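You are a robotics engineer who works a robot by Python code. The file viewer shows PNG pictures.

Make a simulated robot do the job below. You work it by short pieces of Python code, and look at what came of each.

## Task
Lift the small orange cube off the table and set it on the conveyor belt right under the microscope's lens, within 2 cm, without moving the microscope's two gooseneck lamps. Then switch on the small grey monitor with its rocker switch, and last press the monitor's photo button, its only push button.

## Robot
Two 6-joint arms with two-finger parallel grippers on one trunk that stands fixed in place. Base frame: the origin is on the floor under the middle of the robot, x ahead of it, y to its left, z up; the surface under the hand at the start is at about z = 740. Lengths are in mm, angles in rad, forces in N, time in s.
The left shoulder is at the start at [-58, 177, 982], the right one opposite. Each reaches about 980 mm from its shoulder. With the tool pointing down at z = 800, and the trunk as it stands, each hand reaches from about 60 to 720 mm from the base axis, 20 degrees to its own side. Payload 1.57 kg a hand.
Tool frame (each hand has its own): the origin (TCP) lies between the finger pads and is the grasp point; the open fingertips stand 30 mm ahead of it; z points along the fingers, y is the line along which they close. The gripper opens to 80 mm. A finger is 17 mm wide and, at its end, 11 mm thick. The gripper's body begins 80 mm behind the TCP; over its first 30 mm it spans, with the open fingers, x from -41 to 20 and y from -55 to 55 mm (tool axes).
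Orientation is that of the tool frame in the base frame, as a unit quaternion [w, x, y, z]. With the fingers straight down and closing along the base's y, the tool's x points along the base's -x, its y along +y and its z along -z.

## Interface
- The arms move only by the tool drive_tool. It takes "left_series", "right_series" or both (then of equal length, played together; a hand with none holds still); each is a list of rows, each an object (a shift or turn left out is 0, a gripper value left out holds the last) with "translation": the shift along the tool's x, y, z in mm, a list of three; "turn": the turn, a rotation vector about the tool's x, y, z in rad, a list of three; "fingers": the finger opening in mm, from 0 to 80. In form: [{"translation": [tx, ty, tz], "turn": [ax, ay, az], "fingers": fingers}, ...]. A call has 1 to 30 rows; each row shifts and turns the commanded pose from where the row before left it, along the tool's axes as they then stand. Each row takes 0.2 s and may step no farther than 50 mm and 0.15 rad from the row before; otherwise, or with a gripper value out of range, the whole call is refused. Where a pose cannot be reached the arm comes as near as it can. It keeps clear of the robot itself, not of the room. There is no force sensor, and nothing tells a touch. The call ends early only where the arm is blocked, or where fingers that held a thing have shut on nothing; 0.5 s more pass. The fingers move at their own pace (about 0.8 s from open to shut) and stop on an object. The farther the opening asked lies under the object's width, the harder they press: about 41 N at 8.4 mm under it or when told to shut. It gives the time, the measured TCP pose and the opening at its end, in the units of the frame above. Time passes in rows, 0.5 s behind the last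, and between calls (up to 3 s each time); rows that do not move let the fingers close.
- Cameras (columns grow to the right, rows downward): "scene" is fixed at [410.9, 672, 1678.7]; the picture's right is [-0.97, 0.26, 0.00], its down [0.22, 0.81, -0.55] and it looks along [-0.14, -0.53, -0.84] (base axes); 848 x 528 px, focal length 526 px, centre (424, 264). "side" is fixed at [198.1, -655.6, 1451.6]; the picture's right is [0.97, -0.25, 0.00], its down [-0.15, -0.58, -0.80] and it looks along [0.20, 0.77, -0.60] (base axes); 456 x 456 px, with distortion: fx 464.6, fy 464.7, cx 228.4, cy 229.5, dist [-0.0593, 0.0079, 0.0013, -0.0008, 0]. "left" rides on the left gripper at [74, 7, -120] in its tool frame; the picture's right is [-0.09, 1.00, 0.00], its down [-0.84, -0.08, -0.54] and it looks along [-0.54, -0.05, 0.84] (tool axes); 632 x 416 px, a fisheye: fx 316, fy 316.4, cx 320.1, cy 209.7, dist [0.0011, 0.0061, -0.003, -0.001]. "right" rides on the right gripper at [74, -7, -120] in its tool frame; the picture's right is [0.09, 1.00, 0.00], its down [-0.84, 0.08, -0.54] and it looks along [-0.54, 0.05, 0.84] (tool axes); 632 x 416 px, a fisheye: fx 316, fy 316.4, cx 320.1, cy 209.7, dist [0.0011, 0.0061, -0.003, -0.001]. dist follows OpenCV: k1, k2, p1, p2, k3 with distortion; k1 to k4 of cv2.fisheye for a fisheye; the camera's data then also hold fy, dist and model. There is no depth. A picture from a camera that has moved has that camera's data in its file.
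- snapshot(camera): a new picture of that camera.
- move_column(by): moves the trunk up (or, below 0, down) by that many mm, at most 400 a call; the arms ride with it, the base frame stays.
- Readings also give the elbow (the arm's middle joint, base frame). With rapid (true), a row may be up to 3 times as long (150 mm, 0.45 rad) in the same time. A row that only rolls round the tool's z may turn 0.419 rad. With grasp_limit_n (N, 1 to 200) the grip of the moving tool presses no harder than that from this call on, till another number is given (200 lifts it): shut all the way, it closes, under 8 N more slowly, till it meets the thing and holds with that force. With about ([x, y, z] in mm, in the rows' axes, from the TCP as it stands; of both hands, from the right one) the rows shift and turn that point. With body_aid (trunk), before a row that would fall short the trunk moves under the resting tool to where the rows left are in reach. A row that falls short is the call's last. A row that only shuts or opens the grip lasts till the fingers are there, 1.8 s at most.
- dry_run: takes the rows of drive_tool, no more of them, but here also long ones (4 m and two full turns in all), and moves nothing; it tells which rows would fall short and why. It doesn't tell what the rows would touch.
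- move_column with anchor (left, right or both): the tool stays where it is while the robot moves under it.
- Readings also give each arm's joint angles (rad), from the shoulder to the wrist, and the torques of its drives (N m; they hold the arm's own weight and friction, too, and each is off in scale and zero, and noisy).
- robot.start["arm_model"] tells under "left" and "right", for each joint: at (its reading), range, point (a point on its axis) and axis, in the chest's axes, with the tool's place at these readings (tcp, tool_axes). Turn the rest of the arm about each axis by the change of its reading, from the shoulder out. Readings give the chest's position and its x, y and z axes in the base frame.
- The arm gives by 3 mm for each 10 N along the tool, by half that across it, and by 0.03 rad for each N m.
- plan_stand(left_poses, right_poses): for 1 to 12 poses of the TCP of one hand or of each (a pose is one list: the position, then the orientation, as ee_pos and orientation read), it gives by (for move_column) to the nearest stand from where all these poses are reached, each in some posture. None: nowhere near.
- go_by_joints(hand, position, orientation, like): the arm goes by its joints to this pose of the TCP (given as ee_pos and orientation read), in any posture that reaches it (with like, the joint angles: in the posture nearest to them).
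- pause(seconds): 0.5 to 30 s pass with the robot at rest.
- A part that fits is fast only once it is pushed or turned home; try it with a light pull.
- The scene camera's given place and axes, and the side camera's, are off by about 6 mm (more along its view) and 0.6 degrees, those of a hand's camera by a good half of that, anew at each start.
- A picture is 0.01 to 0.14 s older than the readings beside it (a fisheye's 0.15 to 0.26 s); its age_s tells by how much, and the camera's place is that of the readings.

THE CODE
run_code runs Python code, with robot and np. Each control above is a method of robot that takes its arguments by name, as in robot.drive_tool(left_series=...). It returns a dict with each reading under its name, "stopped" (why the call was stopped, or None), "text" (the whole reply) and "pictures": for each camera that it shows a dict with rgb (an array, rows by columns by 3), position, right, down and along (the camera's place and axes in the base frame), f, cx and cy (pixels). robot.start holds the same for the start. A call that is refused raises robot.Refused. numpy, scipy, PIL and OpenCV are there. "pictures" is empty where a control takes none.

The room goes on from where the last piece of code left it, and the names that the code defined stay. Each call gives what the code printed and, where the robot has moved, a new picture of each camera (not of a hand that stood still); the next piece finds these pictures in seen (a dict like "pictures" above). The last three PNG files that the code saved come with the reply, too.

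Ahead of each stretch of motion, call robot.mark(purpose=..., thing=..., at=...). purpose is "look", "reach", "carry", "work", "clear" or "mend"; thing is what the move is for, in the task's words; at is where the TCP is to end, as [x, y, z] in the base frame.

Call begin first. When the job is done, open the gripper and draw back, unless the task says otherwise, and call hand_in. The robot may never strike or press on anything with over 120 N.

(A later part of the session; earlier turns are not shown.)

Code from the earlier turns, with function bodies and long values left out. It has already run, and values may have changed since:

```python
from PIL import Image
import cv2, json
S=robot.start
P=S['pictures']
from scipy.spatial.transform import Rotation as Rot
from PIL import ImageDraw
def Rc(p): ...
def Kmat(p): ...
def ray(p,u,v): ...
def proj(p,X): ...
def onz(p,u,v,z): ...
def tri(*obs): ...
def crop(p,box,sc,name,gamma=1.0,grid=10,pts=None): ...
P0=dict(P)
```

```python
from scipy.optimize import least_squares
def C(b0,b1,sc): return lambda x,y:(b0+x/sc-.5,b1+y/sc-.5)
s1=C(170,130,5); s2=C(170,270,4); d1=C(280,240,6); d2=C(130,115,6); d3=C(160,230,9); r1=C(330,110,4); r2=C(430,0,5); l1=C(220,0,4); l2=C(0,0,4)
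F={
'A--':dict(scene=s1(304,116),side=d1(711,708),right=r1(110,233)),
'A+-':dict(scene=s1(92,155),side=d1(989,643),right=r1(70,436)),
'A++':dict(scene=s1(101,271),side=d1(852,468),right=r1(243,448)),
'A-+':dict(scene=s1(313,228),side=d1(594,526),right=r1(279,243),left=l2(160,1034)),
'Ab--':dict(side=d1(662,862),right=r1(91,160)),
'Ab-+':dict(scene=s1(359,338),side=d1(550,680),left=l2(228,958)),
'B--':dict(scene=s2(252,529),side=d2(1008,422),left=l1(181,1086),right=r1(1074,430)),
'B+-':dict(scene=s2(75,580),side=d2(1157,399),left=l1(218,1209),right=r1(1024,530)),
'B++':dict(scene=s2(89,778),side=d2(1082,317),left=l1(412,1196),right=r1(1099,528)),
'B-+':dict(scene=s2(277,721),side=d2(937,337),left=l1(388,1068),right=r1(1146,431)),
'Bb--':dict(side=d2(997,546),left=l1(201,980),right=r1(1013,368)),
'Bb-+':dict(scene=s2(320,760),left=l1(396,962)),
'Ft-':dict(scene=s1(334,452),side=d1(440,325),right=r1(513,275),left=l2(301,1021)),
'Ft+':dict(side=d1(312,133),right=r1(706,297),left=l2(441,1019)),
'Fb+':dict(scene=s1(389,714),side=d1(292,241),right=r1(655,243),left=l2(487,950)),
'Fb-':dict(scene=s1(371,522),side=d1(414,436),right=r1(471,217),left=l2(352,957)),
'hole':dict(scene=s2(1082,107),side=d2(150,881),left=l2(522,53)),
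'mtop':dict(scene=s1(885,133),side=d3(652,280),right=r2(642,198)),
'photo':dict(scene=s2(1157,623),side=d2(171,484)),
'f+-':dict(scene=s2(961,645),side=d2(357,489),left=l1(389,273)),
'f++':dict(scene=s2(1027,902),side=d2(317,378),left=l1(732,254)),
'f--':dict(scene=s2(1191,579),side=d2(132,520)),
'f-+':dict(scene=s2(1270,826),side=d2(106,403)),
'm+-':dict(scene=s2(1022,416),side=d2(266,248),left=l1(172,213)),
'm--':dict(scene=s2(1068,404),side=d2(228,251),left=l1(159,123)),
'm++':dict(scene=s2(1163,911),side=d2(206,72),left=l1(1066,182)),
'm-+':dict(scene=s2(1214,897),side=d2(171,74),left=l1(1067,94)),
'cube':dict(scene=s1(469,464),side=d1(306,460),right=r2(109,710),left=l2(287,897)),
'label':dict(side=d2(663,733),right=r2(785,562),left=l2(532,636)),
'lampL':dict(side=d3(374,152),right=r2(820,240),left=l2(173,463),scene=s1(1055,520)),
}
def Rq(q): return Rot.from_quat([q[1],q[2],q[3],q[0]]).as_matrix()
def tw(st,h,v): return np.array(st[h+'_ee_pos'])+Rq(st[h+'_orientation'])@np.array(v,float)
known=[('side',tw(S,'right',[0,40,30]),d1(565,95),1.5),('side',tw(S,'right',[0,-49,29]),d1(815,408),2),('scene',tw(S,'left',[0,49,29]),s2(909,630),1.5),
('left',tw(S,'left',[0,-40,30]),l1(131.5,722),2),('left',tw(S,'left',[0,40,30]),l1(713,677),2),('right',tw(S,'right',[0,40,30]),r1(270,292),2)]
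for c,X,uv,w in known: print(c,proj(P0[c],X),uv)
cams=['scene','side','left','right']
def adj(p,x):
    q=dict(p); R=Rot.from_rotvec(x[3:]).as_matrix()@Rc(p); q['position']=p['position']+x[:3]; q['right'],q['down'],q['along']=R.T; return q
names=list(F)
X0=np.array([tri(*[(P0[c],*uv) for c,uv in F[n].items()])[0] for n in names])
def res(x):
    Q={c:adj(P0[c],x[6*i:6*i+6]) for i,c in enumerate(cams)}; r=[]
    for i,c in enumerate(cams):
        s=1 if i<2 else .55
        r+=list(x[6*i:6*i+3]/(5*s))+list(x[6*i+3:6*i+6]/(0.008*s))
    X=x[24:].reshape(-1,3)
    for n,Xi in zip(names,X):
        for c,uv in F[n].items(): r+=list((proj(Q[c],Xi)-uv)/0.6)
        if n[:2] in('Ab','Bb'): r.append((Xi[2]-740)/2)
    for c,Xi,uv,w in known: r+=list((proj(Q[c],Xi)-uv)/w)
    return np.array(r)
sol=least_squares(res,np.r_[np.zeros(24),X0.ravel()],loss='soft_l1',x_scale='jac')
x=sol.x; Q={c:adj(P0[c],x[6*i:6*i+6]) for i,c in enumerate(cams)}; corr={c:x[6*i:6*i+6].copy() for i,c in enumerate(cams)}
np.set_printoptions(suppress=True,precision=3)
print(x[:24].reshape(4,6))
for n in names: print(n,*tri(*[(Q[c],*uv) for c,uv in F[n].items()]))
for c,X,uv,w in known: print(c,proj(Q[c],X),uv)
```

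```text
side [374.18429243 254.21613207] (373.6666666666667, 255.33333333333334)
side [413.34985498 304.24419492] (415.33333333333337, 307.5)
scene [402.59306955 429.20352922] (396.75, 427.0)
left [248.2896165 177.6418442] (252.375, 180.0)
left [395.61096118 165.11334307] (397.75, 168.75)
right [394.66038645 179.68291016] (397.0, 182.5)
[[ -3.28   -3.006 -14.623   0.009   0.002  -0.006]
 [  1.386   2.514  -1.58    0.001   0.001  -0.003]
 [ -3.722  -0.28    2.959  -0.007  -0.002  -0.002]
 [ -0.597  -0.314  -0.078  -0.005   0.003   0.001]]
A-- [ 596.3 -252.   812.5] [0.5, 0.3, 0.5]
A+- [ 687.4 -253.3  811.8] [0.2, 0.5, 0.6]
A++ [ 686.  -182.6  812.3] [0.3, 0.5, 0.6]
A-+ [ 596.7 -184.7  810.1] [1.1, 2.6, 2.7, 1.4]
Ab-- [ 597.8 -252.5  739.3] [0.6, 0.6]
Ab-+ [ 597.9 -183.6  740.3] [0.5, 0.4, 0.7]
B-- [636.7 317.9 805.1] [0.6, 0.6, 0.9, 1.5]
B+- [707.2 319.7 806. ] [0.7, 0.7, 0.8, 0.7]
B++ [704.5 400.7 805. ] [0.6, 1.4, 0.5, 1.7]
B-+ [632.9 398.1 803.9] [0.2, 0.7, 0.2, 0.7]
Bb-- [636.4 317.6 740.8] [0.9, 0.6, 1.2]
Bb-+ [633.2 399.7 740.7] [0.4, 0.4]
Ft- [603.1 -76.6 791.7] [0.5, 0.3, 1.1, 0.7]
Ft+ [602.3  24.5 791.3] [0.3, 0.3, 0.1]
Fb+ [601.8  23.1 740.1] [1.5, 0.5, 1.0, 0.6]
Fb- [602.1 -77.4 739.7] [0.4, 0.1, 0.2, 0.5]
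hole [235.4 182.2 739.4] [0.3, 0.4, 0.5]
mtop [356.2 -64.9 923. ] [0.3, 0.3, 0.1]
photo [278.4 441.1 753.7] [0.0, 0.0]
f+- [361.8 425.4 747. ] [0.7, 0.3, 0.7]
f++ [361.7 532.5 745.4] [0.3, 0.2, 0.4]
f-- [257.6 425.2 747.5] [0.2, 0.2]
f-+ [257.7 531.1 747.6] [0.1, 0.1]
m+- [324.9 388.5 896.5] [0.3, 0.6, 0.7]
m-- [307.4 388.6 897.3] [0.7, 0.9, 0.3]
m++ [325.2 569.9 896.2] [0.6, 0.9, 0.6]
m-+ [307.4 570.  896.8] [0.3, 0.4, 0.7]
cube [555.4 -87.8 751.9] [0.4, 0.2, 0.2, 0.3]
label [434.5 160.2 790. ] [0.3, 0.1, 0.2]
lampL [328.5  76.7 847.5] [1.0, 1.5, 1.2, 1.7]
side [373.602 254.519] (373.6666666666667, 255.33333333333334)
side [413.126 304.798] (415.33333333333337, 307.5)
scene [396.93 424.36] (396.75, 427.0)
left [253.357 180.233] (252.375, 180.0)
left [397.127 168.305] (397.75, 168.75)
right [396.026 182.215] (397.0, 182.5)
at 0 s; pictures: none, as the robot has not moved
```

```python
for a,b in [((309,397),(451,480)),((257,428),(502,453)),((309,474),(474,416)),((362,441),(423,444))]:
    print('cube',tri((Q['side'],*d1(*a)),(Q['scene'],*s1(*b))))
print('lampR ctr',tri((Q['side'],*d3(660,795)),(Q['right'],*r2(287,62))))
print('lampR front',tri((Q['side'],*d3(712,755)),(Q['right'],*r2(308,110))))
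print('lampL front',tri((Q['side'],*d3(437,150)),(Q['right'],*r2(812,280)),(Q['left'],*l2(180,503)),(Q['scene'],*s1(1016,521))))
# belt edges
for z in (780,785,790,795):
    print(z,[onz(Q['side'],*uv,z).round(0) for uv in [d3(762,285),d3(990,825),d1(0,622),d1(143,958)]],[onz(Q['scene'],*uv,z).round(0) for uv in [s1(690,10),s1(835,675)]],[onz(Q['right'],*uv,z).round(0) for uv in [r2(0,278),r2(660,480)]],[onz(Q['left'],*uv,z).round(0) for uv in [l2(0,730),l2(484,607)]])
    print('   rail',[onz(Q['side'],*uv,z).round(0) for uv in [d3(237,58),d3(590,1250)]],[onz(Q['scene'],*uv,z).round(0) for uv in [s1(920,10),s1(1062,485)]],[onz(Q['right'],*uv,z).round(0) for uv in [r2(320,3),r2(918,289)]],[onz(Q['left'],*uv,z).round(0) for uv in [l2(0,498),l2(527,276)]])
pts=[[356.2+r*np.cos(a),-64.9+r*np.sin(a),z] for z,r in [(923,13),(860,10),(790,10)] for a in np.arange(0,6.28,.785)]
crop(Q['side'],(195,240,275,350),10,'a.png',0.45,pts=pts)
crop(Q['scene'],(315,135,395,225),10,'b.png',0.45,pts=pts)
crop(Q['right'],(465,0,585,80),10,'c.png',0.45,pts=pts)
```

```text
cube (array([562. , -71.7, 763.9]), [0.1, 0.1])
cube (array([539.3, -80.4, 764. ]), [0.2, 0.2])
cube (array([ 548.2, -103.6,  763.9]), [0.7, 0.7])
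cube (array([571.3, -94.3, 763.6]), [0.5, 0.5])
lampR ctr (array([ 343.6, -119.5,  839.6]), [0.1, 0.1])
lampR front (array([ 355.3, -112.9,  841.6]), [0.7, 0.7])
lampL front (array([342.4,  74.3, 848.4]), [0.3, 0.5, 0.7, 1.0])
780 [array([424.,  86., 780.]), array([423., -93., 780.]), array([ 424., -148.,  780.]), array([ 424., -266.,  780.])] [array([ 421., -310.,  780.]), array([422.,  79., 780.])] [array([ 421., -167.,  780.]), array([424.,  94., 780.])] [array([ 422., -234.,  780.]), array([423., 135., 780.])]
   rail [array([316., 207., 780.]), array([ 315., -176.,  780.])] [array([ 315., -281.,  780.]), array([313.,  11., 780.])] [array([312., -81., 780.]), array([313., 207., 780.])] [array([ 314., -144.,  780.]), array([315., 193., 780.])]
785 [array([422.,  81., 785.]), array([421., -97., 785.]), array([ 422., -151.,  785.]), array([ 422., -269.,  785.])] [array([ 421., -304.,  785.]), array([422.,  83., 785.])] [array([ 421., -168.,  785.]), array([423.,  89., 785.])] [array([ 421., -225.,  785.]), array([422., 140., 785.])]
   rail [array([315., 201., 785.]), array([ 314., -179.,  785.])] [array([ 316., -276.,  785.]), array([314.,  15., 785.])] [array([313., -84., 785.]), array([314., 201., 785.])] [array([ 314., -136.,  785.]), array([315., 196., 785.])]
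790 [array([421.,  75., 790.]), array([ 420., -101.,  790.]), array([ 421., -155.,  790.]), array([ 420., -272.,  790.])] [array([ 421., -298.,  790.]), array([422.,  86., 790.])] [array([ 420., -170.,  790.]), array([423.,  84., 790.])] [array([ 419., -215.,  790.]), array([420., 144., 790.])]
   rail [array([314., 194., 790.]), array([ 313., -183.,  790.])] [array([ 316., -270.,  790.]), array([314.,  19., 790.])] [array([314., -86., 790.]), array([315., 195., 790.])] [array([ 314., -128.,  790.]), array([315., 200., 790.])]
795 [array([419.,  70., 795.]), array([ 418., -106.,  795.]), array([ 419., -159.,  795.]), array([ 419., -275.,  795.])] [array([ 421., -293.,  795.]), array([422.,  89., 795.])] [array([ 420., -172.,  795.]), array([423.,  80., 795.])] [array([ 418., -206.,  795.]), array([419., 148., 795.])]
   rail [array([313., 188., 795.]), array([ 313., -187.,  795.])] [array([ 317., -265.,  795.]), array([315.,  22., 795.])] [array([316., -89., 795.]), array([316., 189., 795.])] [array([ 314., -120.,  795.]), array([315., 203., 795.])]
at 0 s; pictures: a.png, b.png, c.png
```

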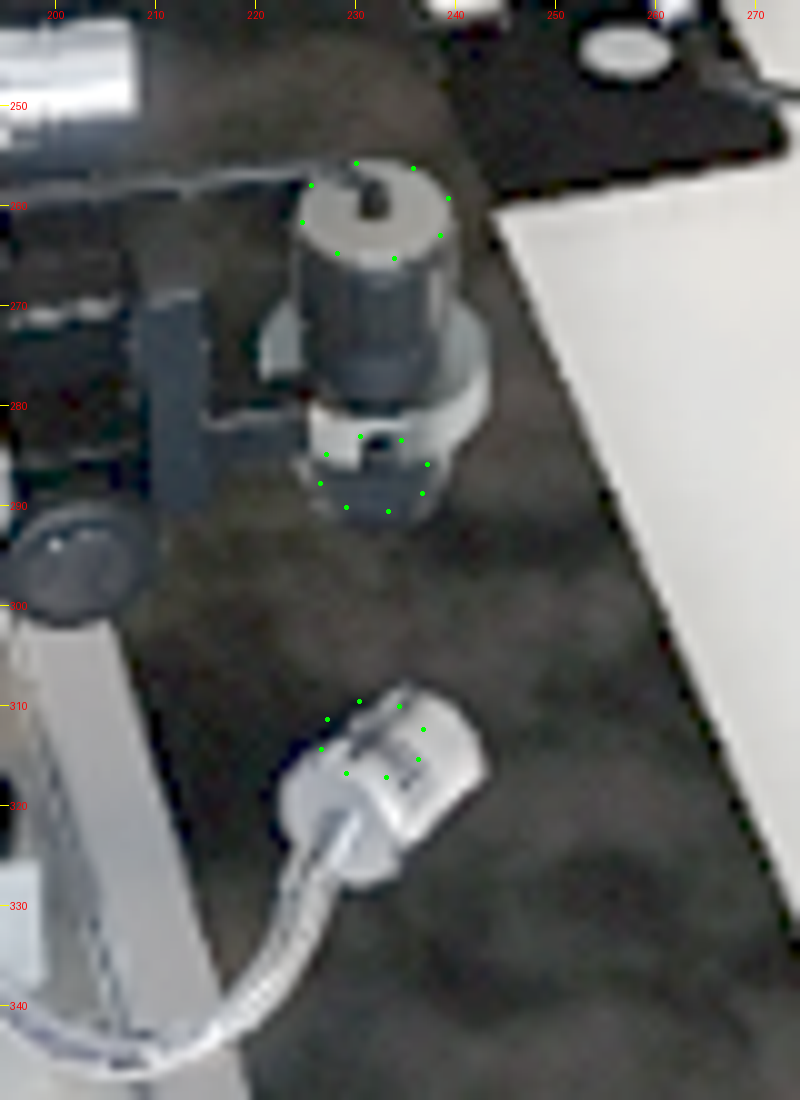

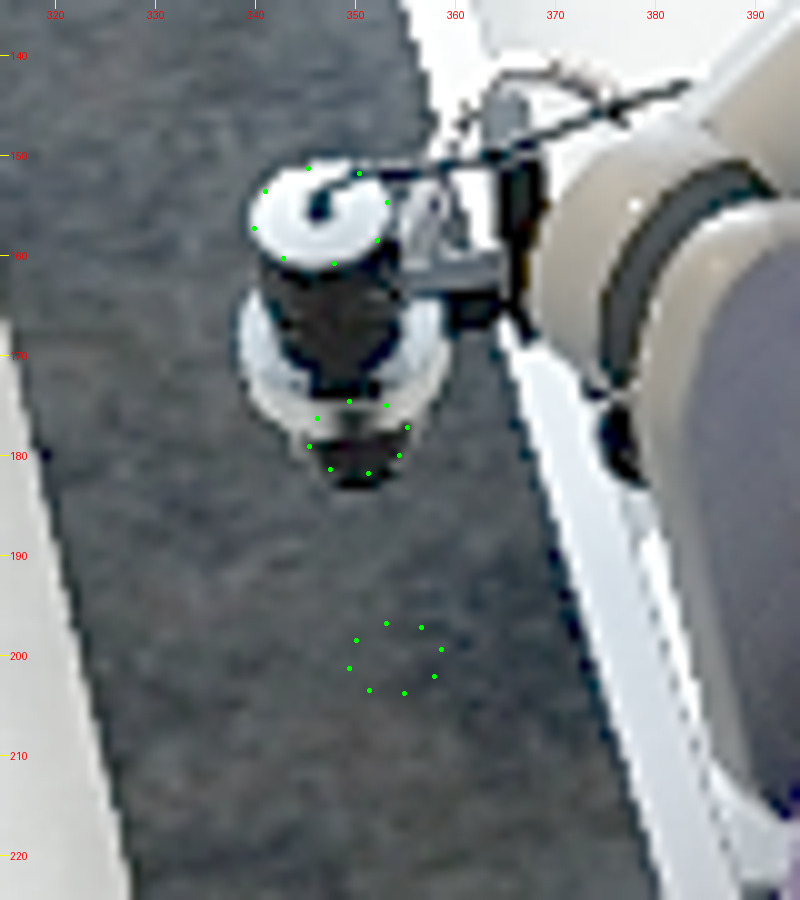

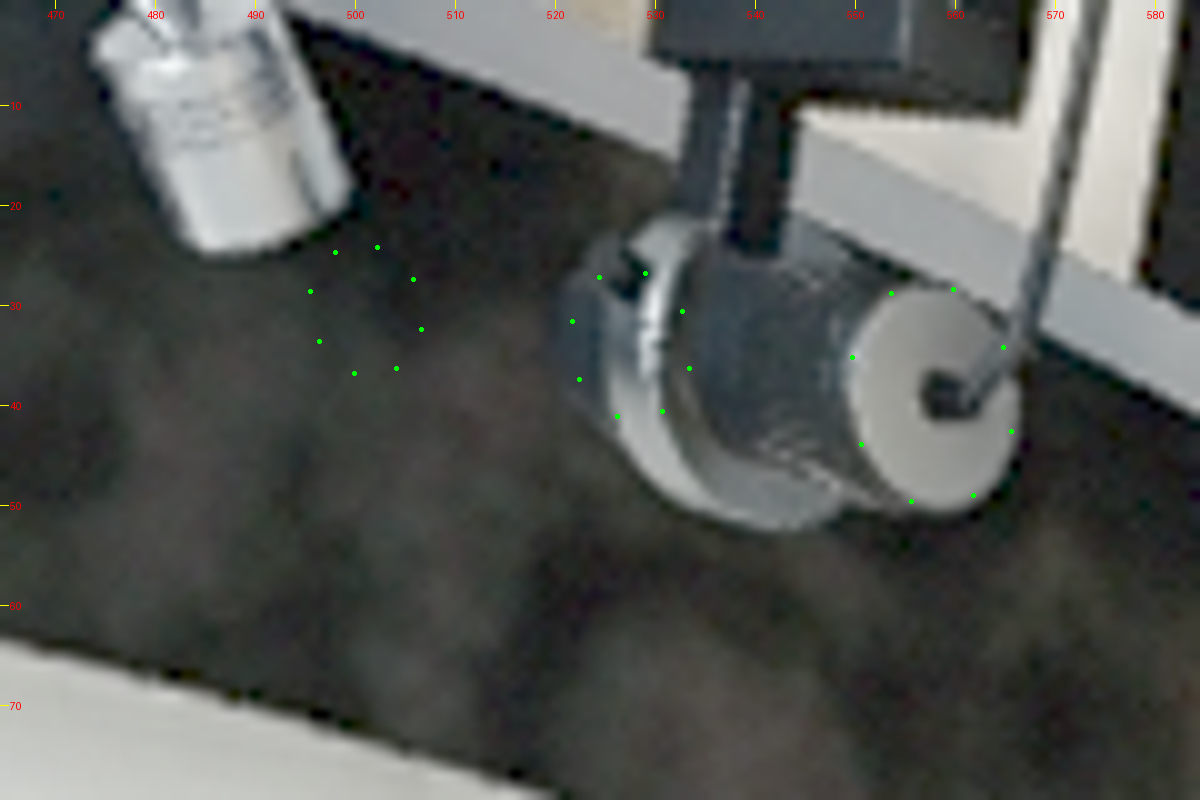

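```python
from scipy.spatial.transform import Slerp
from scipy.interpolate import PchipInterpolator, CubicSpline
def Rtool(az,th):
    # hand body stands at azimuth az from the tips, slanted th from the vertical; camera on the low side
    az=np.radians(az); th=np.radians(th); h=np.array([np.cos(az),np.sin(az),0])
    z=-h*np.sin(th)+np.array([0,0,-np.cos(th)]); x=h*np.cos(th)+np.array([0,0,-np.sin(th)])
    return np.stack([x,np.cross(z,x),z],1)
cmd=dict(p=np.array(S['left_ee_pos'],float),R=Rq(S['left_orientation']))
def rows_from(poses,start=None):
    p,R=(cmd['p'],cmd['R']) if start is None else start; rows=[]
    for q in poses:
        r=dict(translation=(R.T@(q[0]-p)).tolist(),turn=Rot.from_matrix(R.T@q[1]).as_rotvec().tolist())
        if len(q)>2 and q[2] is not None: r['fingers']=float(q[2])
        rows.append(r); p,R=q[0],q[1]
    return rows
def stats(rows): return len(rows),max(np.linalg.norm(r['translation']) for r in rows),max(np.linalg.norm(r['turn']) for r in rows)
def go(poses,**kw):
    global last
    rows=rows_from(poses); last=robot.drive_tool(left_series=rows,**kw)
    cmd['p'],cmd['R']=np.array(poses[-1][0],float),poses[-1][1]
    print(last['text'])
    print('err',np.array(last['left_ee_pos'])-cmd['p'],Rot.from_matrix(Rq(last['left_orientation'])@cmd['R'].T).as_rotvec())
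    return last
def ease(n,a=0.25):
    t=np.linspace(0,1,2001); v=np.minimum(1,np.minimum(t,1-t)/a); s=np.cumsum(v); s/=s[-1]
    return np.interp(np.arange(1,n+1)/n,t,s)
def bez(pts,s):
    pts=[np.array(p,float) for p in pts]
    while len(pts)>1: pts=[a*(1-s)+b*s for a,b in zip(pts[:-1],pts[1:])]
    return pts[0]
def seg(p1,R1,n,via=(),f=None,start=None):
    p0,R0=(cmd['p'],cmd['R']) if start is None else start
    sl=Slerp([0,1],Rot.from_matrix([R0,R1]))
    return [(bez([p0,*via,p1],s),sl(min(s,1)).as_matrix(),None if f is None else (f if np.isscalar(f) else f[0]+(f[1]-f[0])*s)) for s in ease(n)]
cube=np.array([555.2,-87.5,752.3]); off=np.array([2.5,0,24.])
Rg=Rtool(111.4,45); pg=cube-Rg@off; ppre=pg-Rg[:,2]*55
Rp=Rtool(42,45); tgt=np.array([356.2,-64.9,801.5]); pp=tgt-Rp@off
Rm=Rtool(180,20); pm=np.array([278,505,756])-Rm[:,2]*30
print(pg,ppre,pp,pm)
print(robot.dry_run(left_series=rows_from([(ppre,Rg),(pg,Rg),(pg+[0,0,65],Rg),(pp+[60,55,12],Rp),(pp,Rp),(pp+[70,63,70],Rp),(np.array([330,250,1000.]),Rtool(120,25)),(pm+[-30,0,80],Rm),(pm,Rm)]))['text'])
# extent of the part on the gripper's back
for uv in [s2(722,430),s2(697,287),s2(712,378)]:
    for yy in (430.6+20,430.6-20):
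        o,d=ray(Q['scene'],*uv); X=o+d*(yy-o[1])/d[1]; print(cmd['R'].T@(X-cmd['p']))
```

```text
[549.653 -73.345 771.038] [535.462 -37.136 809.929] [367.498 -54.727 820.238] [267.739 505.    784.191]
every row is in reach
[-40.555  19.919 -92.164]
[-44.266 -20.089   8.299]
[ -36.021   19.928 -183.151]
[-38.901 -20.078 -99.352]
[ -38.975   19.922 -128.448]
[-42.396 -20.085 -34.63 ]
at 0 s; pictures: scene, side
```

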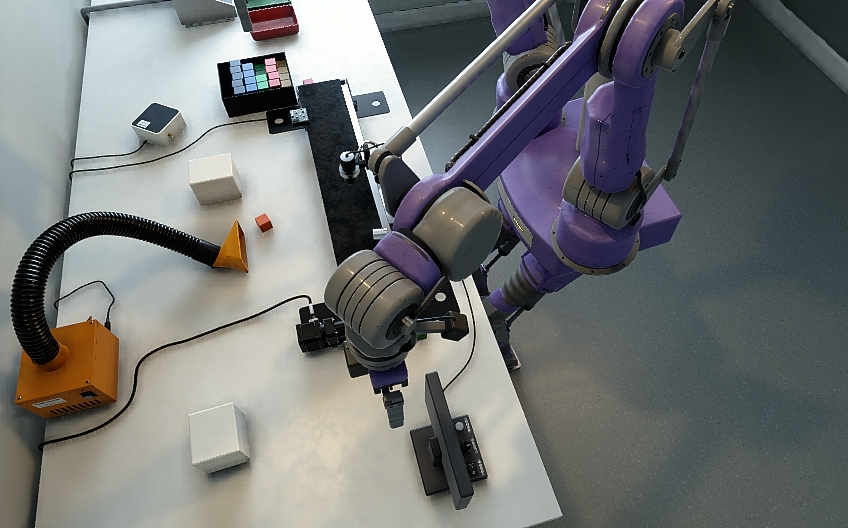

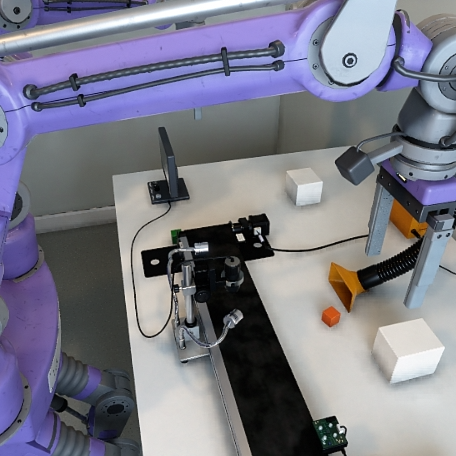

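```python
path=seg(ppre,Rg,18,via=[ppre-Rg[:,2]*170],f=(80,48))
rows=rows_from(path); print(stats(rows))
dr=robot.dry_run(left_series=rows)['text']; print(dr)
assert 'every row' in dr
robot.mark(purpose='reach',thing='small orange cube',at=pg.tolist())
r=go(path)
```

```text
(18, np.float64(49.39129071012206), np.float64(0.10419667308686244))
every row is in reach
t: 4.0
left_ee_pos: [534.6, -38.2, 809.8]
left_orientation: [0.318, 0.521, 0.763, -0.213]
left_finger_gap: 49.9
left_joint angles: [-0.129, 0.63, 0.0, 2.309, 0.74, 1.108, -1.311]
left_joint torques: [-2.99, -14.46, -2.24, -10.0, 0.37, -0.14, 0.1]
left_elbow: [179.9, 152.3, 1226.9]
right_ee_pos: [481.4, -314.4, 1111.4]
right_orientation: [0.0, 0.0, 1.0, 0.0]
right_finger_gap: 79.8
right_joint angles: [0.279, 0.293, 0.0, 1.258, 0.042, 1.426, -0.281]
right_joint torques: [1.1, -19.28, -0.46, -9.9, -0.03, 0.12, -0.08]
right_elbow: [84.4, -202.7, 1292.6]
left joints allow a turn about the tool's z of: [1.571, -4.189]
trunk travel left (down, up): [-265.0, 63.0]
chest position: [-87.6, -0.7, 986.0]
chest axes: [[0.9887, 0.0, -0.15], [0.0, 1.0, 0.0], [0.15, 0.0, 0.9887]]
err [-0.862 -1.064 -0.129] [ 0.002 -0.006  0.002]
at 4 s; pictures: scene, left, side
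```

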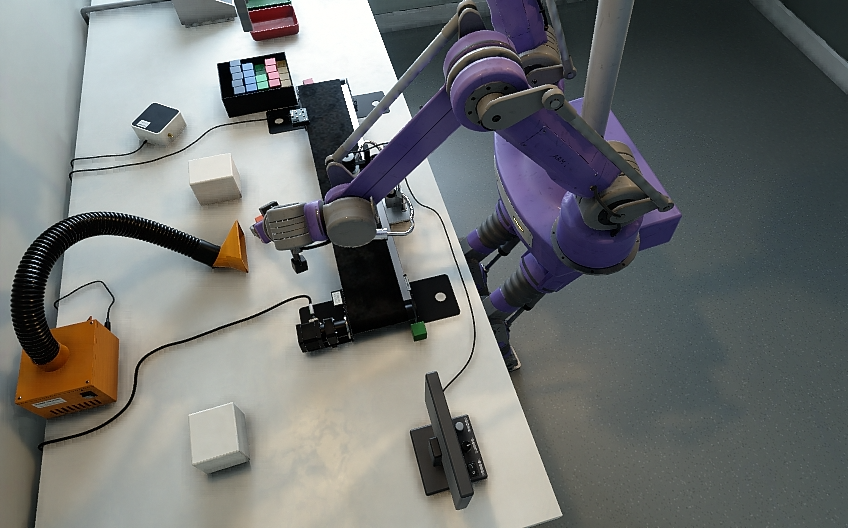

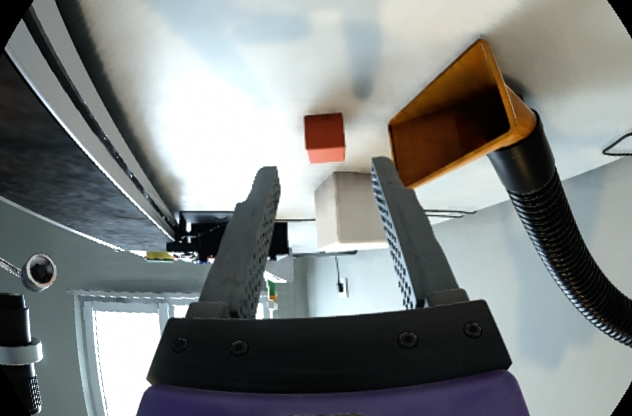

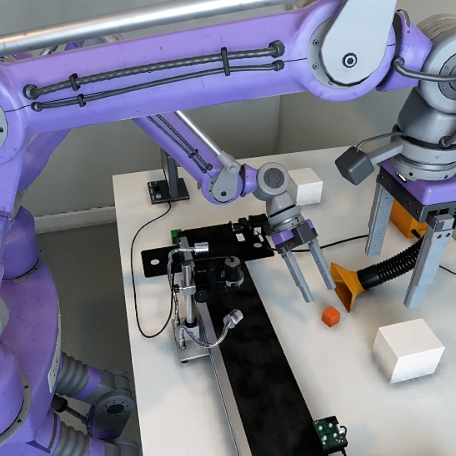

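```python
# carry the hand camera's correction in its own axes
Rl0=Rc(P0['left']); dpos=np.linalg.solve(Rl0,corr['left'][:3]); dR=np.linalg.solve(Rl0,Rc(Q['left']))
def fix(c,p):
    if c in('scene','side','right'): return adj(p,corr[c])
    q=dict(p); R=Rc(p); q['position']=p['position']+R@dpos; q['right'],q['down'],q['along']=(R@dR).T; return q
P1=dict(seen); S1=last
L1=fix('left',seen['left'])
def cubepts(c,yaw,s=12.5):
    R=Rot.from_euler('z',yaw,degrees=True).as_matrix()
    return [c+R@np.array([a,b,d])*s for a in(-1,1) for b in(-1,1) for d in(-1,1)]
W={n:tri(*[(Q[c],*uv) for c,uv in F[n].items()])[0] for n in names}
pts=cubepts(cube,21.4)+[W[n] for n in names if n[0] in 'AF']+[tw(last,'left',[a,b,30]) for a in(-8.5,8.5) for b in(-25,25)]
crop(L1,(240,20,550,270),4,'a.png',0.8,pts=pts)
pts=[[421,y,789] for y in range(-400,100,20)]+[[314,y,789] for y in range(-400,100,20)]+[[356.2,-64.9,z] for z in (855,875,885,923)]+[[355.3,-112.9,841.6]]
crop(L1,(0,0,200,416),3,'b.png',0.6,pts=pts)
crop(fix('side',seen['side']),(260,200,380,340),8,'c.png',0.8,pts=[tw(last,'left',[a,b,30]) for a in(-8.5,8.5) for b in(-25,25)])
```

```text
at 4 s; pictures: a.png, b.png, c.png
```

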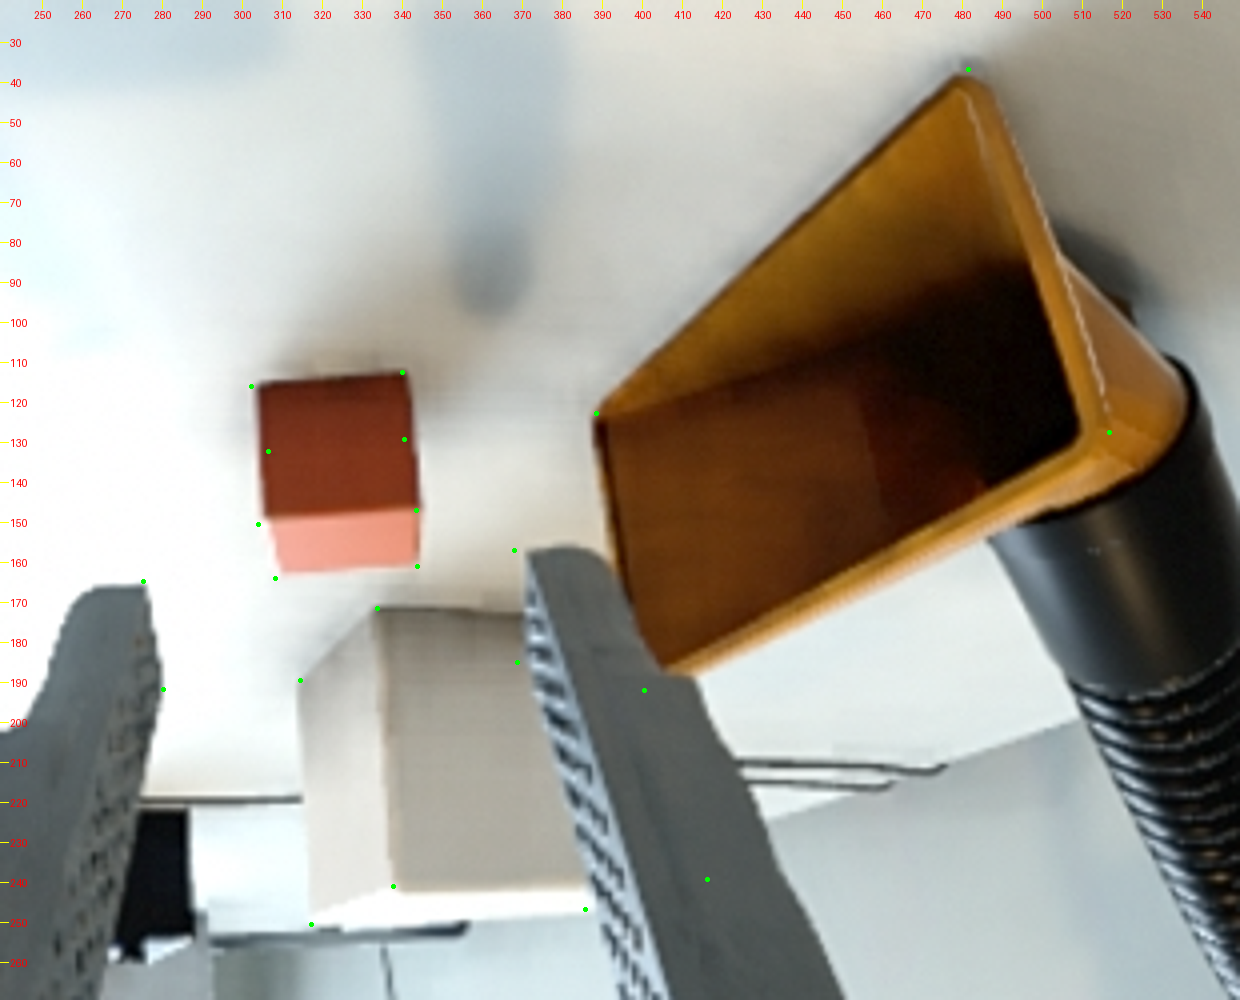

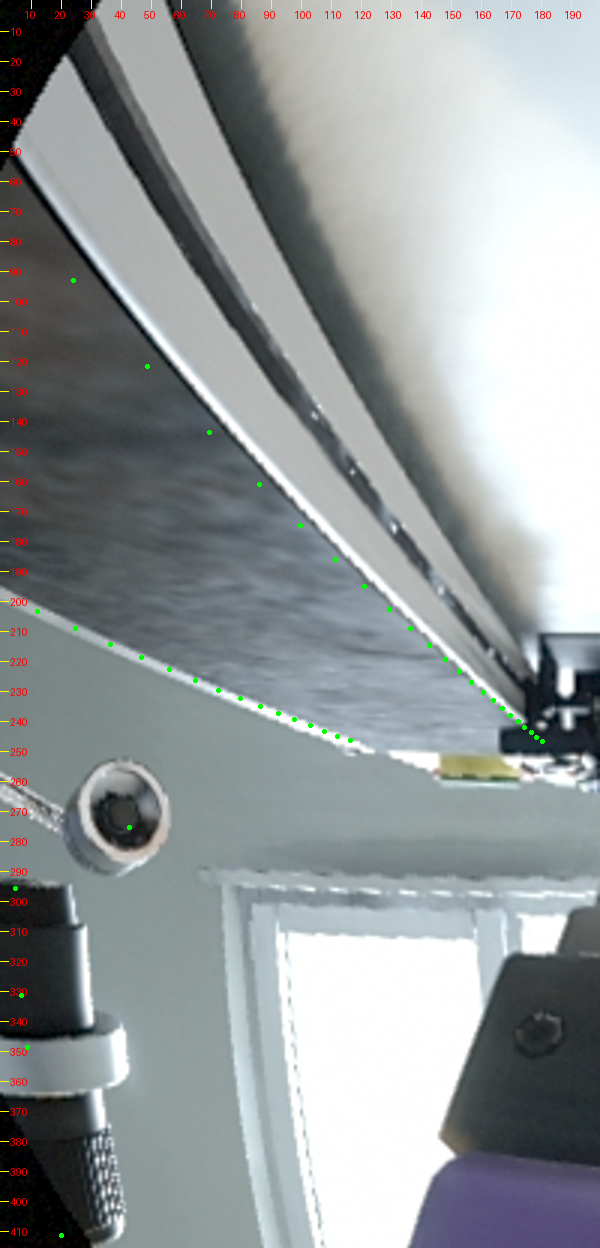

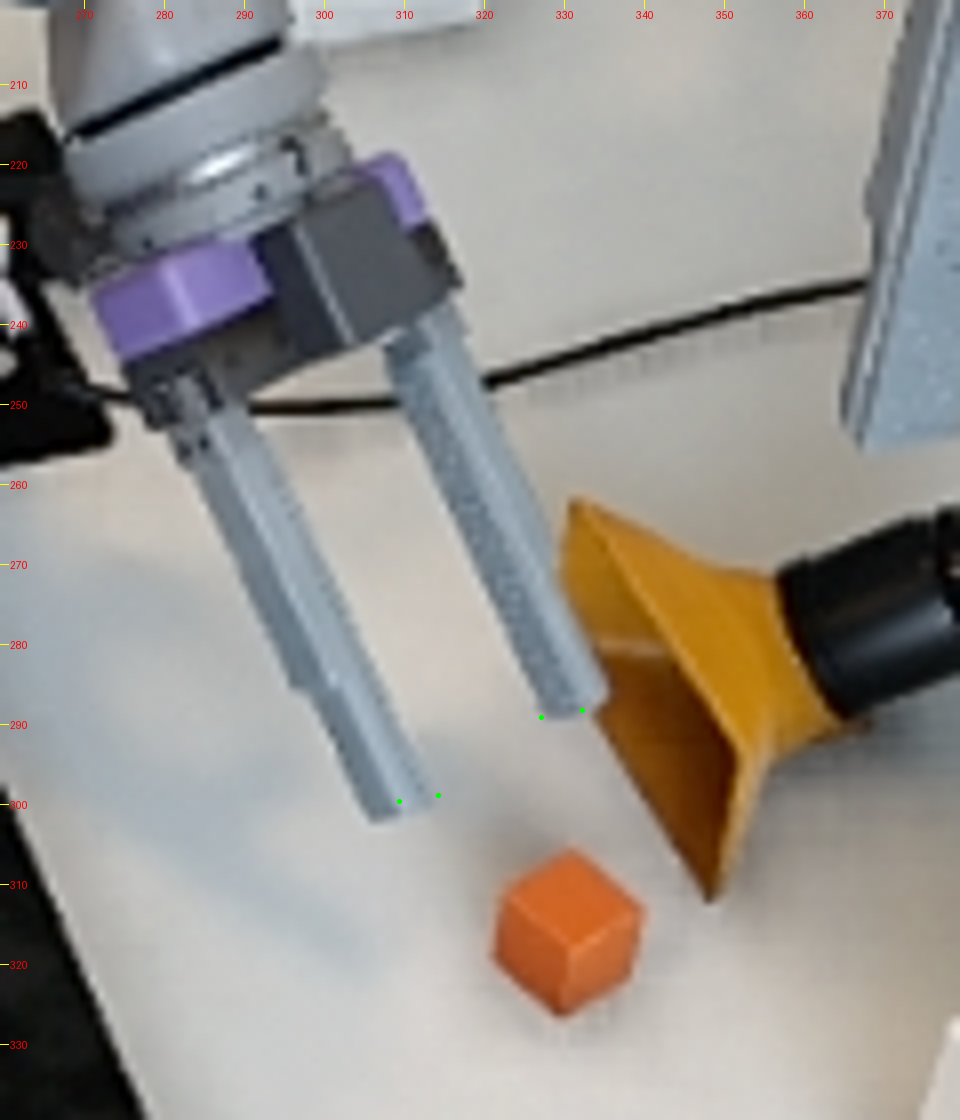

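```python
b=C(0,0,3)
for uv in [b(100,275),b(215,417),b(330,538)]:
    o,d=ray(L1,*uv); print('belt edge',o+d*(422-o[0])/d[0])
for uv in [b(60,617),b(200,680)]:
    o,d=ray(L1,*uv); print('belt far edge',o+d*(314.5-o[0])/d[0])
pg=pg+np.array([0.8,0.5,0.3])
path=seg(pg,Rg,4,f=(48,44))+[(pg,Rg,0)]
print(stats(rows_from(path)))
r=go(path,grasp_limit_n=20)
```

```text
belt edge [422.     16.756 786.492]
belt edge [422.    -19.085 787.101]
belt edge [422.    -73.053 787.003]
belt far edge [ 314.5   -130.676  787.995]
belt far edge [ 314.5   -222.655  788.351]
(5, np.float64(18.224344235819423), np.float64(2.0618643172990038e-16))
t: 6.3
left_ee_pos: [549.5, -72.7, 771.6]
left_orientation: [0.318, 0.521, 0.763, -0.213]
left_finger_gap: 25.3
left_joint angles: [-0.187, 0.757, 0.0, 2.346, 0.719, 1.07, -1.264]
left_joint torques: [-3.02, -15.34, -2.38, -9.77, 0.4, -0.12, 0.03]
left_elbow: [209.2, 133.7, 1195.0]
right_ee_pos: [481.4, -314.5, 1111.4]
right_orientation: [0.0, 0.0, 1.0, 0.0]
right_finger_gap: 79.8
right_joint angles: [0.279, 0.293, 0.0, 1.258, 0.042, 1.426, -0.281]
right_joint torques: [0.93, -19.75, -0.64, -9.97, 0.04, 0.18, -0.09]
right_elbow: [84.4, -202.7, 1292.6]
left joints allow a turn about the tool's z of: [1.745, -4.189]
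trunk travel left (down, up): [-265.0, 63.0]
chest position: [-87.7, -0.7, 986.0]
chest axes: [[0.9887, 0.0, -0.1499], [0.0, 1.0, 0.0], [0.1499, 0.0, 0.9887]]
err [-0.953  0.145  0.262] [ 0.002 -0.006  0.002]
at 6 s; pictures: scene, left, side
```

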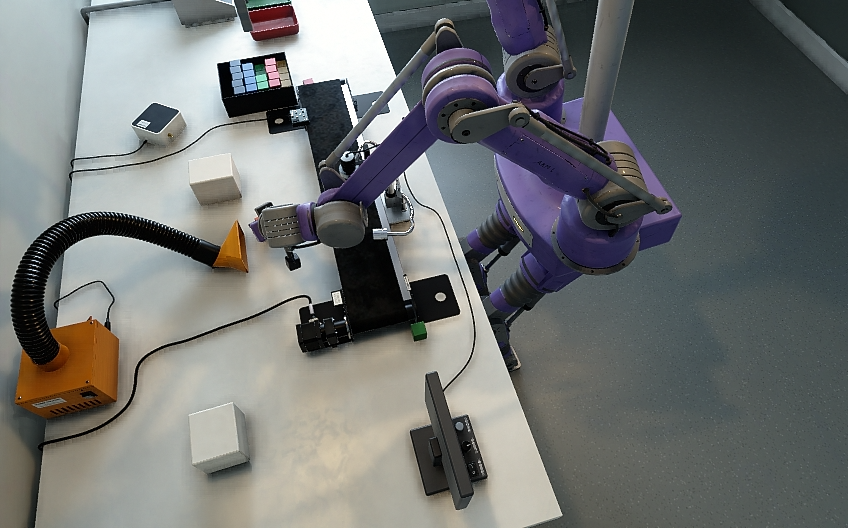

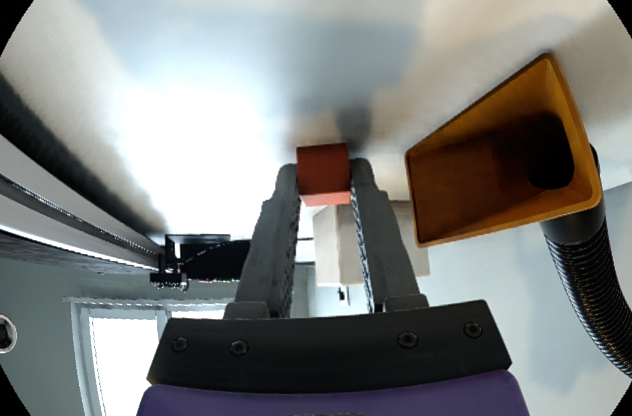

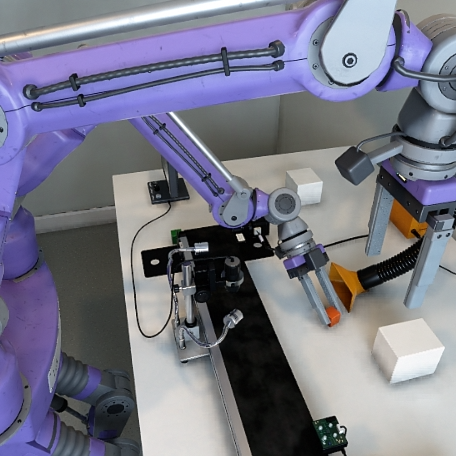

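```python
P2=dict(seen); S2=last; L2=fix('left',seen['left']); print(L2['position'])
pts=[[422,y,787.5] for y in range(-400,100,20)]+[[314.5,y,787.5] for y in range(-400,100,20)]
crop(L2,(0,150,200,300),6,'a.png',0.6,pts=pts)
crop(L2,(260,120,400,240),7,'b.png',0.7,pts=cubepts(cube,21.4))
offm=Rq(last['left_orientation']).T@(cube-np.array(last['left_ee_pos'])); print(offm)
```

```text
[504.713  61.497 803.47 ]
[ 2.434 -0.242 24.86 ]
at 6 s; pictures: a.png, b.png
```

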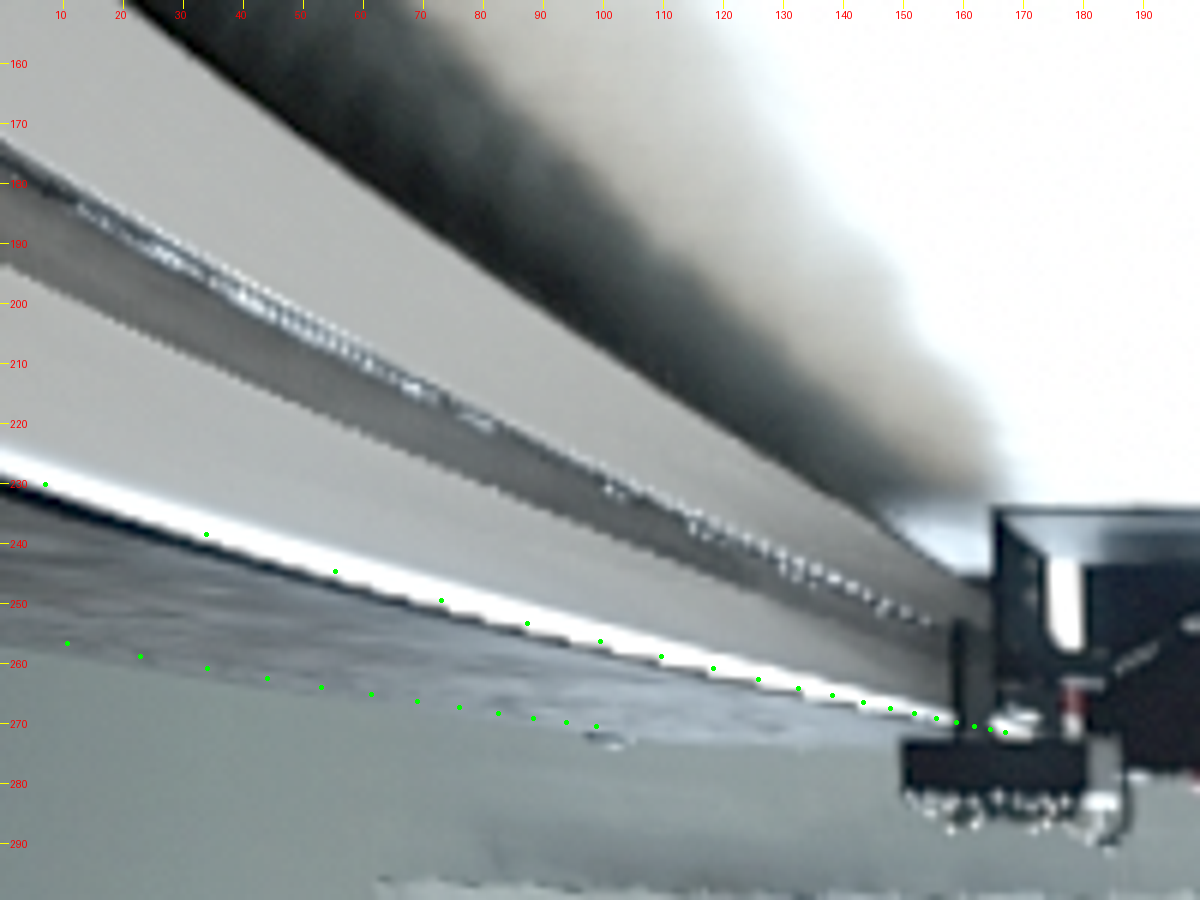

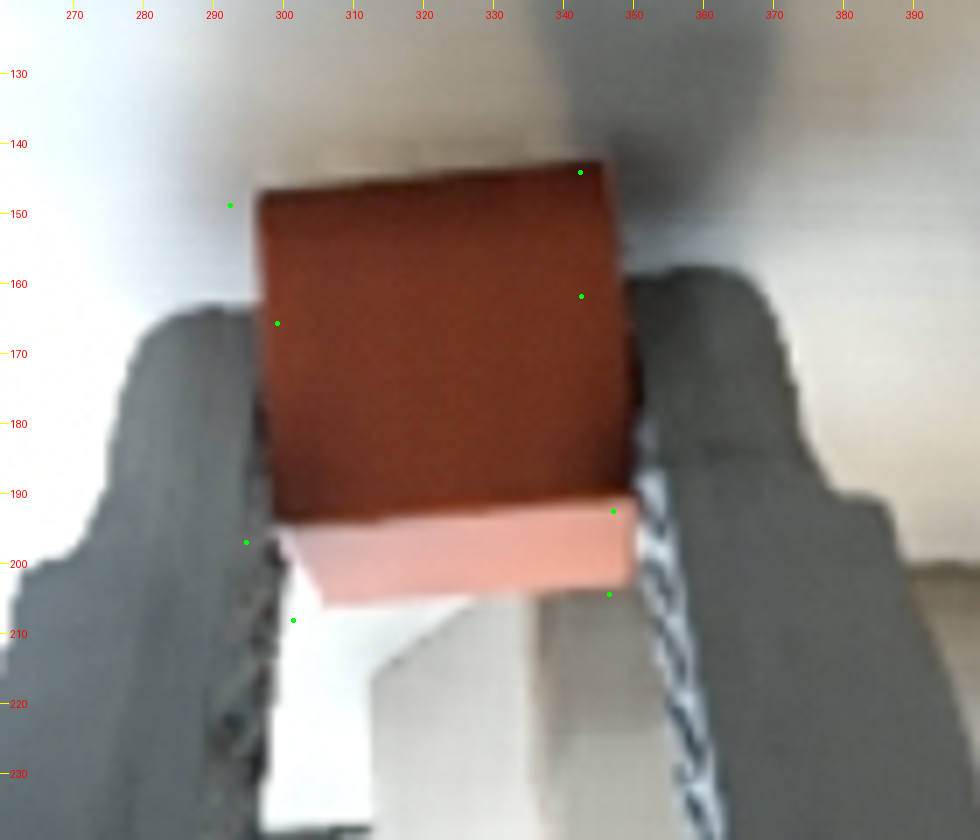

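```python
def boxd(X,lo,hi):
    d=np.maximum(np.maximum(np.array(lo)-X,X-np.array(hi)),0); return np.linalg.norm(d,axis=1)
def handd(X,p,R,gap):
    T=(X-p)@R; g=gap/2
    B=[((-9,g,-80),(9,g+16,30)),((-9,-g-16,-80),(9,-g,30)),((-41,-55,-130),(22,55,-80)),((55,-15,-160),(112,30,-105)),((-50,-50,-270),(50,50,-130))]
    return min(boxd(T,*b).min() for b in B)
def cyl(c,r,z0,z1): return np.array([[c[0]+r*np.cos(a),c[1]+r*np.sin(a),z] for a in np.arange(0,6.28,.3) for z in np.linspace(z0,z1,8)])
def boxp(lo,hi,n=8): return np.stack(np.meshgrid(*[np.linspace(a,b,n) for a,b in zip(lo,hi)]),-1).reshape(-1,3)
OB=dict(lens=np.r_[cyl((356.2,-64.9),14,853,933),cyl((356.2,-64.9),21,878,893)],stand=boxp((255,-105,850),(330,-30,930)),
 lampR=boxp((325,-138,826),(364,-100,855)),lampL=boxp((260,60,835),(346,92,865)),funnel=boxp((602,-78,740),(650,25,793)),
 belt=np.array([[x,y,788.5] for x in np.arange(300,428,4) for y in np.arange(-200,230,4)]),motor=boxp((425,150,740),(525,235,805)),
 screen=boxp((307,388,775),(326,570,898),25))
def clear(path,gap):
    out={}
    for n,X in OB.items(): out[n]=round(min(handd(X,q[0],q[1],gap if q[2] is None else q[2]) for q in path),1)
    return out
offc=np.array([2.9,0,25.]); c0=cmd['p']+Rg@offc
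tgt=np.array([356.7,-64.7,c0[2]+48.7]); print(c0,tgt)
n=14; path=[]
ctrl=[c0,c0+[-3,2,85],np.array([490,-45,842.]),np.array([400,-35,812.]),tgt+[8,7,14],tgt+[0,0,4]]
for s in ease(n,.3):
    k=np.clip((s-.08)/.72,0,1); k=k*k*(3-2*k); R=Rtool(111.4+(42-111.4)*k,45); c=bez(ctrl,s)
    path.append((c-R@offc,R,None)); print(c.round(0),round(111.4+(42-111.4)*k),clear(path[-1:],25))
rows=rows_from(path); print(stats(rows))
```

```text
[556.155 -87.395 751.61 ] [356.7  -64.7  800.31]
[556. -87. 757.] 111 {'lens': np.float64(101.8), 'stand': np.float64(135.0), 'lampR': np.float64(128.3), 'lampL': np.float64(93.5), 'funnel': np.float64(17.8), 'belt': np.float64(47.0), 'motor': np.float64(33.2), 'screen': np.float64(286.5)}
[554. -86. 770.] 111 {'lens': np.float64(100.5), 'stand': np.float64(133.7), 'lampR': np.float64(127.1), 'lampL': np.float64(96.5), 'funnel': np.float64(19.1), 'belt': np.float64(50.0), 'motor': np.float64(37.2), 'screen': np.float64(286.7)}
[548. -83. 789.] 111 {'lens': np.float64(96.5), 'stand': np.float64(129.4), 'lampR': np.float64(125.0), 'lampL': np.float64(97.8), 'funnel': np.float64(24.0), 'belt': np.float64(51.4), 'motor': np.float64(46.6), 'screen': np.float64(284.8)}
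[533. -75. 808.] 107 {'lens': np.float64(90.5), 'stand': np.float64(126.6), 'lampR': np.float64(126.1), 'lampL': np.float64(99.7), 'funnel': np.float64(42.3), 'belt': np.float64(57.4), 'motor': np.float64(51.7), 'screen': np.float64(275.4)}
[509. -66. 820.] 96 {'lens': np.float64(84.9), 'stand': np.float64(119.0), 'lampR': np.float64(119.6), 'lampL': np.float64(102.3), 'funnel': np.float64(67.4), 'belt': np.float64(61.3), 'motor': np.float64(52.9), 'screen': np.float64(262.4)}
[480. -58. 824.] 83 {'lens': np.float64(80.3), 'stand': np.float64(103.6), 'lampR': np.float64(93.0), 'lampL': np.float64(96.0), 'funnel': np.float64(96.2), 'belt': np.float64(39.5), 'motor': np.float64(51.2), 'screen': np.float64(261.6)}
[450. -52. 823.] 68 {'lens': np.float64(55.9), 'stand': np.float64(91.7), 'lampR': np.float64(72.7), 'lampL': np.float64(88.4), 'funnel': np.float64(102.3), 'belt': np.float64(27.1), 'motor': np.float64(51.8), 'screen': np.float64(277.8)}
[421. -50. 820.] 55 {'lens': np.float64(38.7), 'stand': np.float64(65.8), 'lampR': np.float64(61.8), 'lampL': np.float64(80.4), 'funnel': np.float64(85.8), 'belt': np.float64(23.7), 'motor': np.float64(60.0), 'screen': np.float64(301.6)}
[396. -51. 816.] 45 {'lens': np.float64(31.0), 'stand': np.float64(47.1), 'lampR': np.float64(45.3), 'lampL': np.float64(70.3), 'funnel': np.float64(79.5), 'belt': np.float64(19.5), 'motor': np.float64(72.3), 'screen': np.float64(318.7)}
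[376. -55. 812.] 42 {'lens': np.float64(22.8), 'stand': np.float64(34.5), 'lampR': np.float64(28.5), 'lampL': np.float64(58.2), 'funnel': np.float64(86.7), 'belt': np.float64(15.5), 'motor': np.float64(79.3), 'screen': np.float64(321.8)}
[365. -60. 809.] 42 {'lens': np.float64(18.0), 'stand': np.float64(27.1), 'lampR': np.float64(19.8), 'lampL': np.float64(49.9), 'funnel': np.float64(93.9), 'belt': np.float64(12.5), 'motor': np.float64(81.3), 'screen': np.float64(319.0)}
[359. -63. 806.] 42 {'lens': np.float64(15.9), 'stand': np.float64(24.3), 'lampR': np.float64(17.2), 'lampL': np.float64(46.8), 'funnel': np.float64(96.7), 'belt': np.float64(10.1), 'motor': np.float64(82.5), 'screen': np.float64(318.5)}
[357. -64. 805.] 42 {'lens': np.float64(15.3), 'stand': np.float64(23.6), 'lampR': np.float64(16.6), 'lampL': np.float64(45.9), 'funnel': np.float64(97.3), 'belt': np.float64(8.5), 'motor': np.float64(82.9), 'screen': np.float64(318.4)}
[357. -65. 804.] 42 {'lens': np.float64(15.3), 'stand': np.float64(23.5), 'lampR': np.float64(16.5), 'lampL': np.float64(45.7), 'funnel': np.float64(97.4), 'belt': np.float64(8.0), 'motor': np.float64(83.0), 'screen': np.float64(318.4)}
(14, np.float64(26.88534421664401), np.float64(0.25559825130420893))
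at 6 s; pictures: none, as the robot has not moved
```

```python
n=16; path=[]
ks=np.r_[0,0,ease(12,.2),1,1]
for s,k in zip(ease(n,.3),ks):
    R=Rtool(111.4+(45-111.4)*k,45); c=bez(ctrl,s); path.append((c-R@offc,R,None))
rows=rows_from(path); print(stats(rows),clear(path,25),clear(path[-1:],42))
dr=robot.dry_run(left_series=rows)['text']; print(dr)
assert 'every row' in dr and min(v for k,v in clear(path,25).items() if k!='belt')>12
robot.mark(purpose='carry',thing='small orange cube',at=(path[-1][0]-[0,0,4]).tolist())
r=go(path)
```

```text
(16, np.float64(25.114133385555313), np.float64(0.12071860659627467)) {'lens': np.float64(15.3), 'stand': np.float64(22.2), 'lampR': np.float64(17.5), 'lampL': np.float64(39.4), 'funnel': np.float64(17.7), 'belt': np.float64(8.0), 'motor': np.float64(33.1), 'screen': np.float64(250.9)} {'lens': np.float64(19.3), 'stand': np.float64(17.6), 'lampR': np.float64(17.4), 'lampL': np.float64(41.1), 'funnel': np.float64(104.0), 'belt': np.float64(8.0), 'motor': np.float64(77.3), 'screen': np.float64(307.7)}
every row is in reach
t: 9.6
left_ee_pos: [367.8, -53.1, 825.2]
left_orientation: [0.145, 0.855, 0.35, -0.353]
left_finger_gap: 25.3
left_joint angles: [-0.223, 0.618, 0.0, 2.258, 0.635, 1.845, -2.093]
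left_joint torques: [-3.04, -13.93, -2.18, -9.75, 0.46, 0.41, 0.05]
left_elbow: [173.4, 134.0, 1227.3]
right_ee_pos: [481.4, -314.6, 1111.4]
right_orientation: [0.0, 0.0, 1.0, 0.0]
right_finger_gap: 79.8
right_joint angles: [0.279, 0.293, 0.0, 1.258, 0.042, 1.426, -0.281]
right_joint torques: [0.92, -18.99, -0.48, -9.95, -0.01, 0.18, -0.12]
right_elbow: [84.4, -202.7, 1292.6]
left joints allow a turn about the tool's z of: [0.873, -5.061]
trunk travel left (down, up): [-265.0, 63.0]
chest position: [-87.7, -0.7, 986.0]
chest axes: [[0.9887, 0.0, -0.1499], [0.0, 1.0, 0.0], [0.1499, 0.0, 0.9887]]
err [0.05  0.55  1.162] [ 0.001 -0.002 -0.008]
at 10 s; pictures: scene, left, side
```

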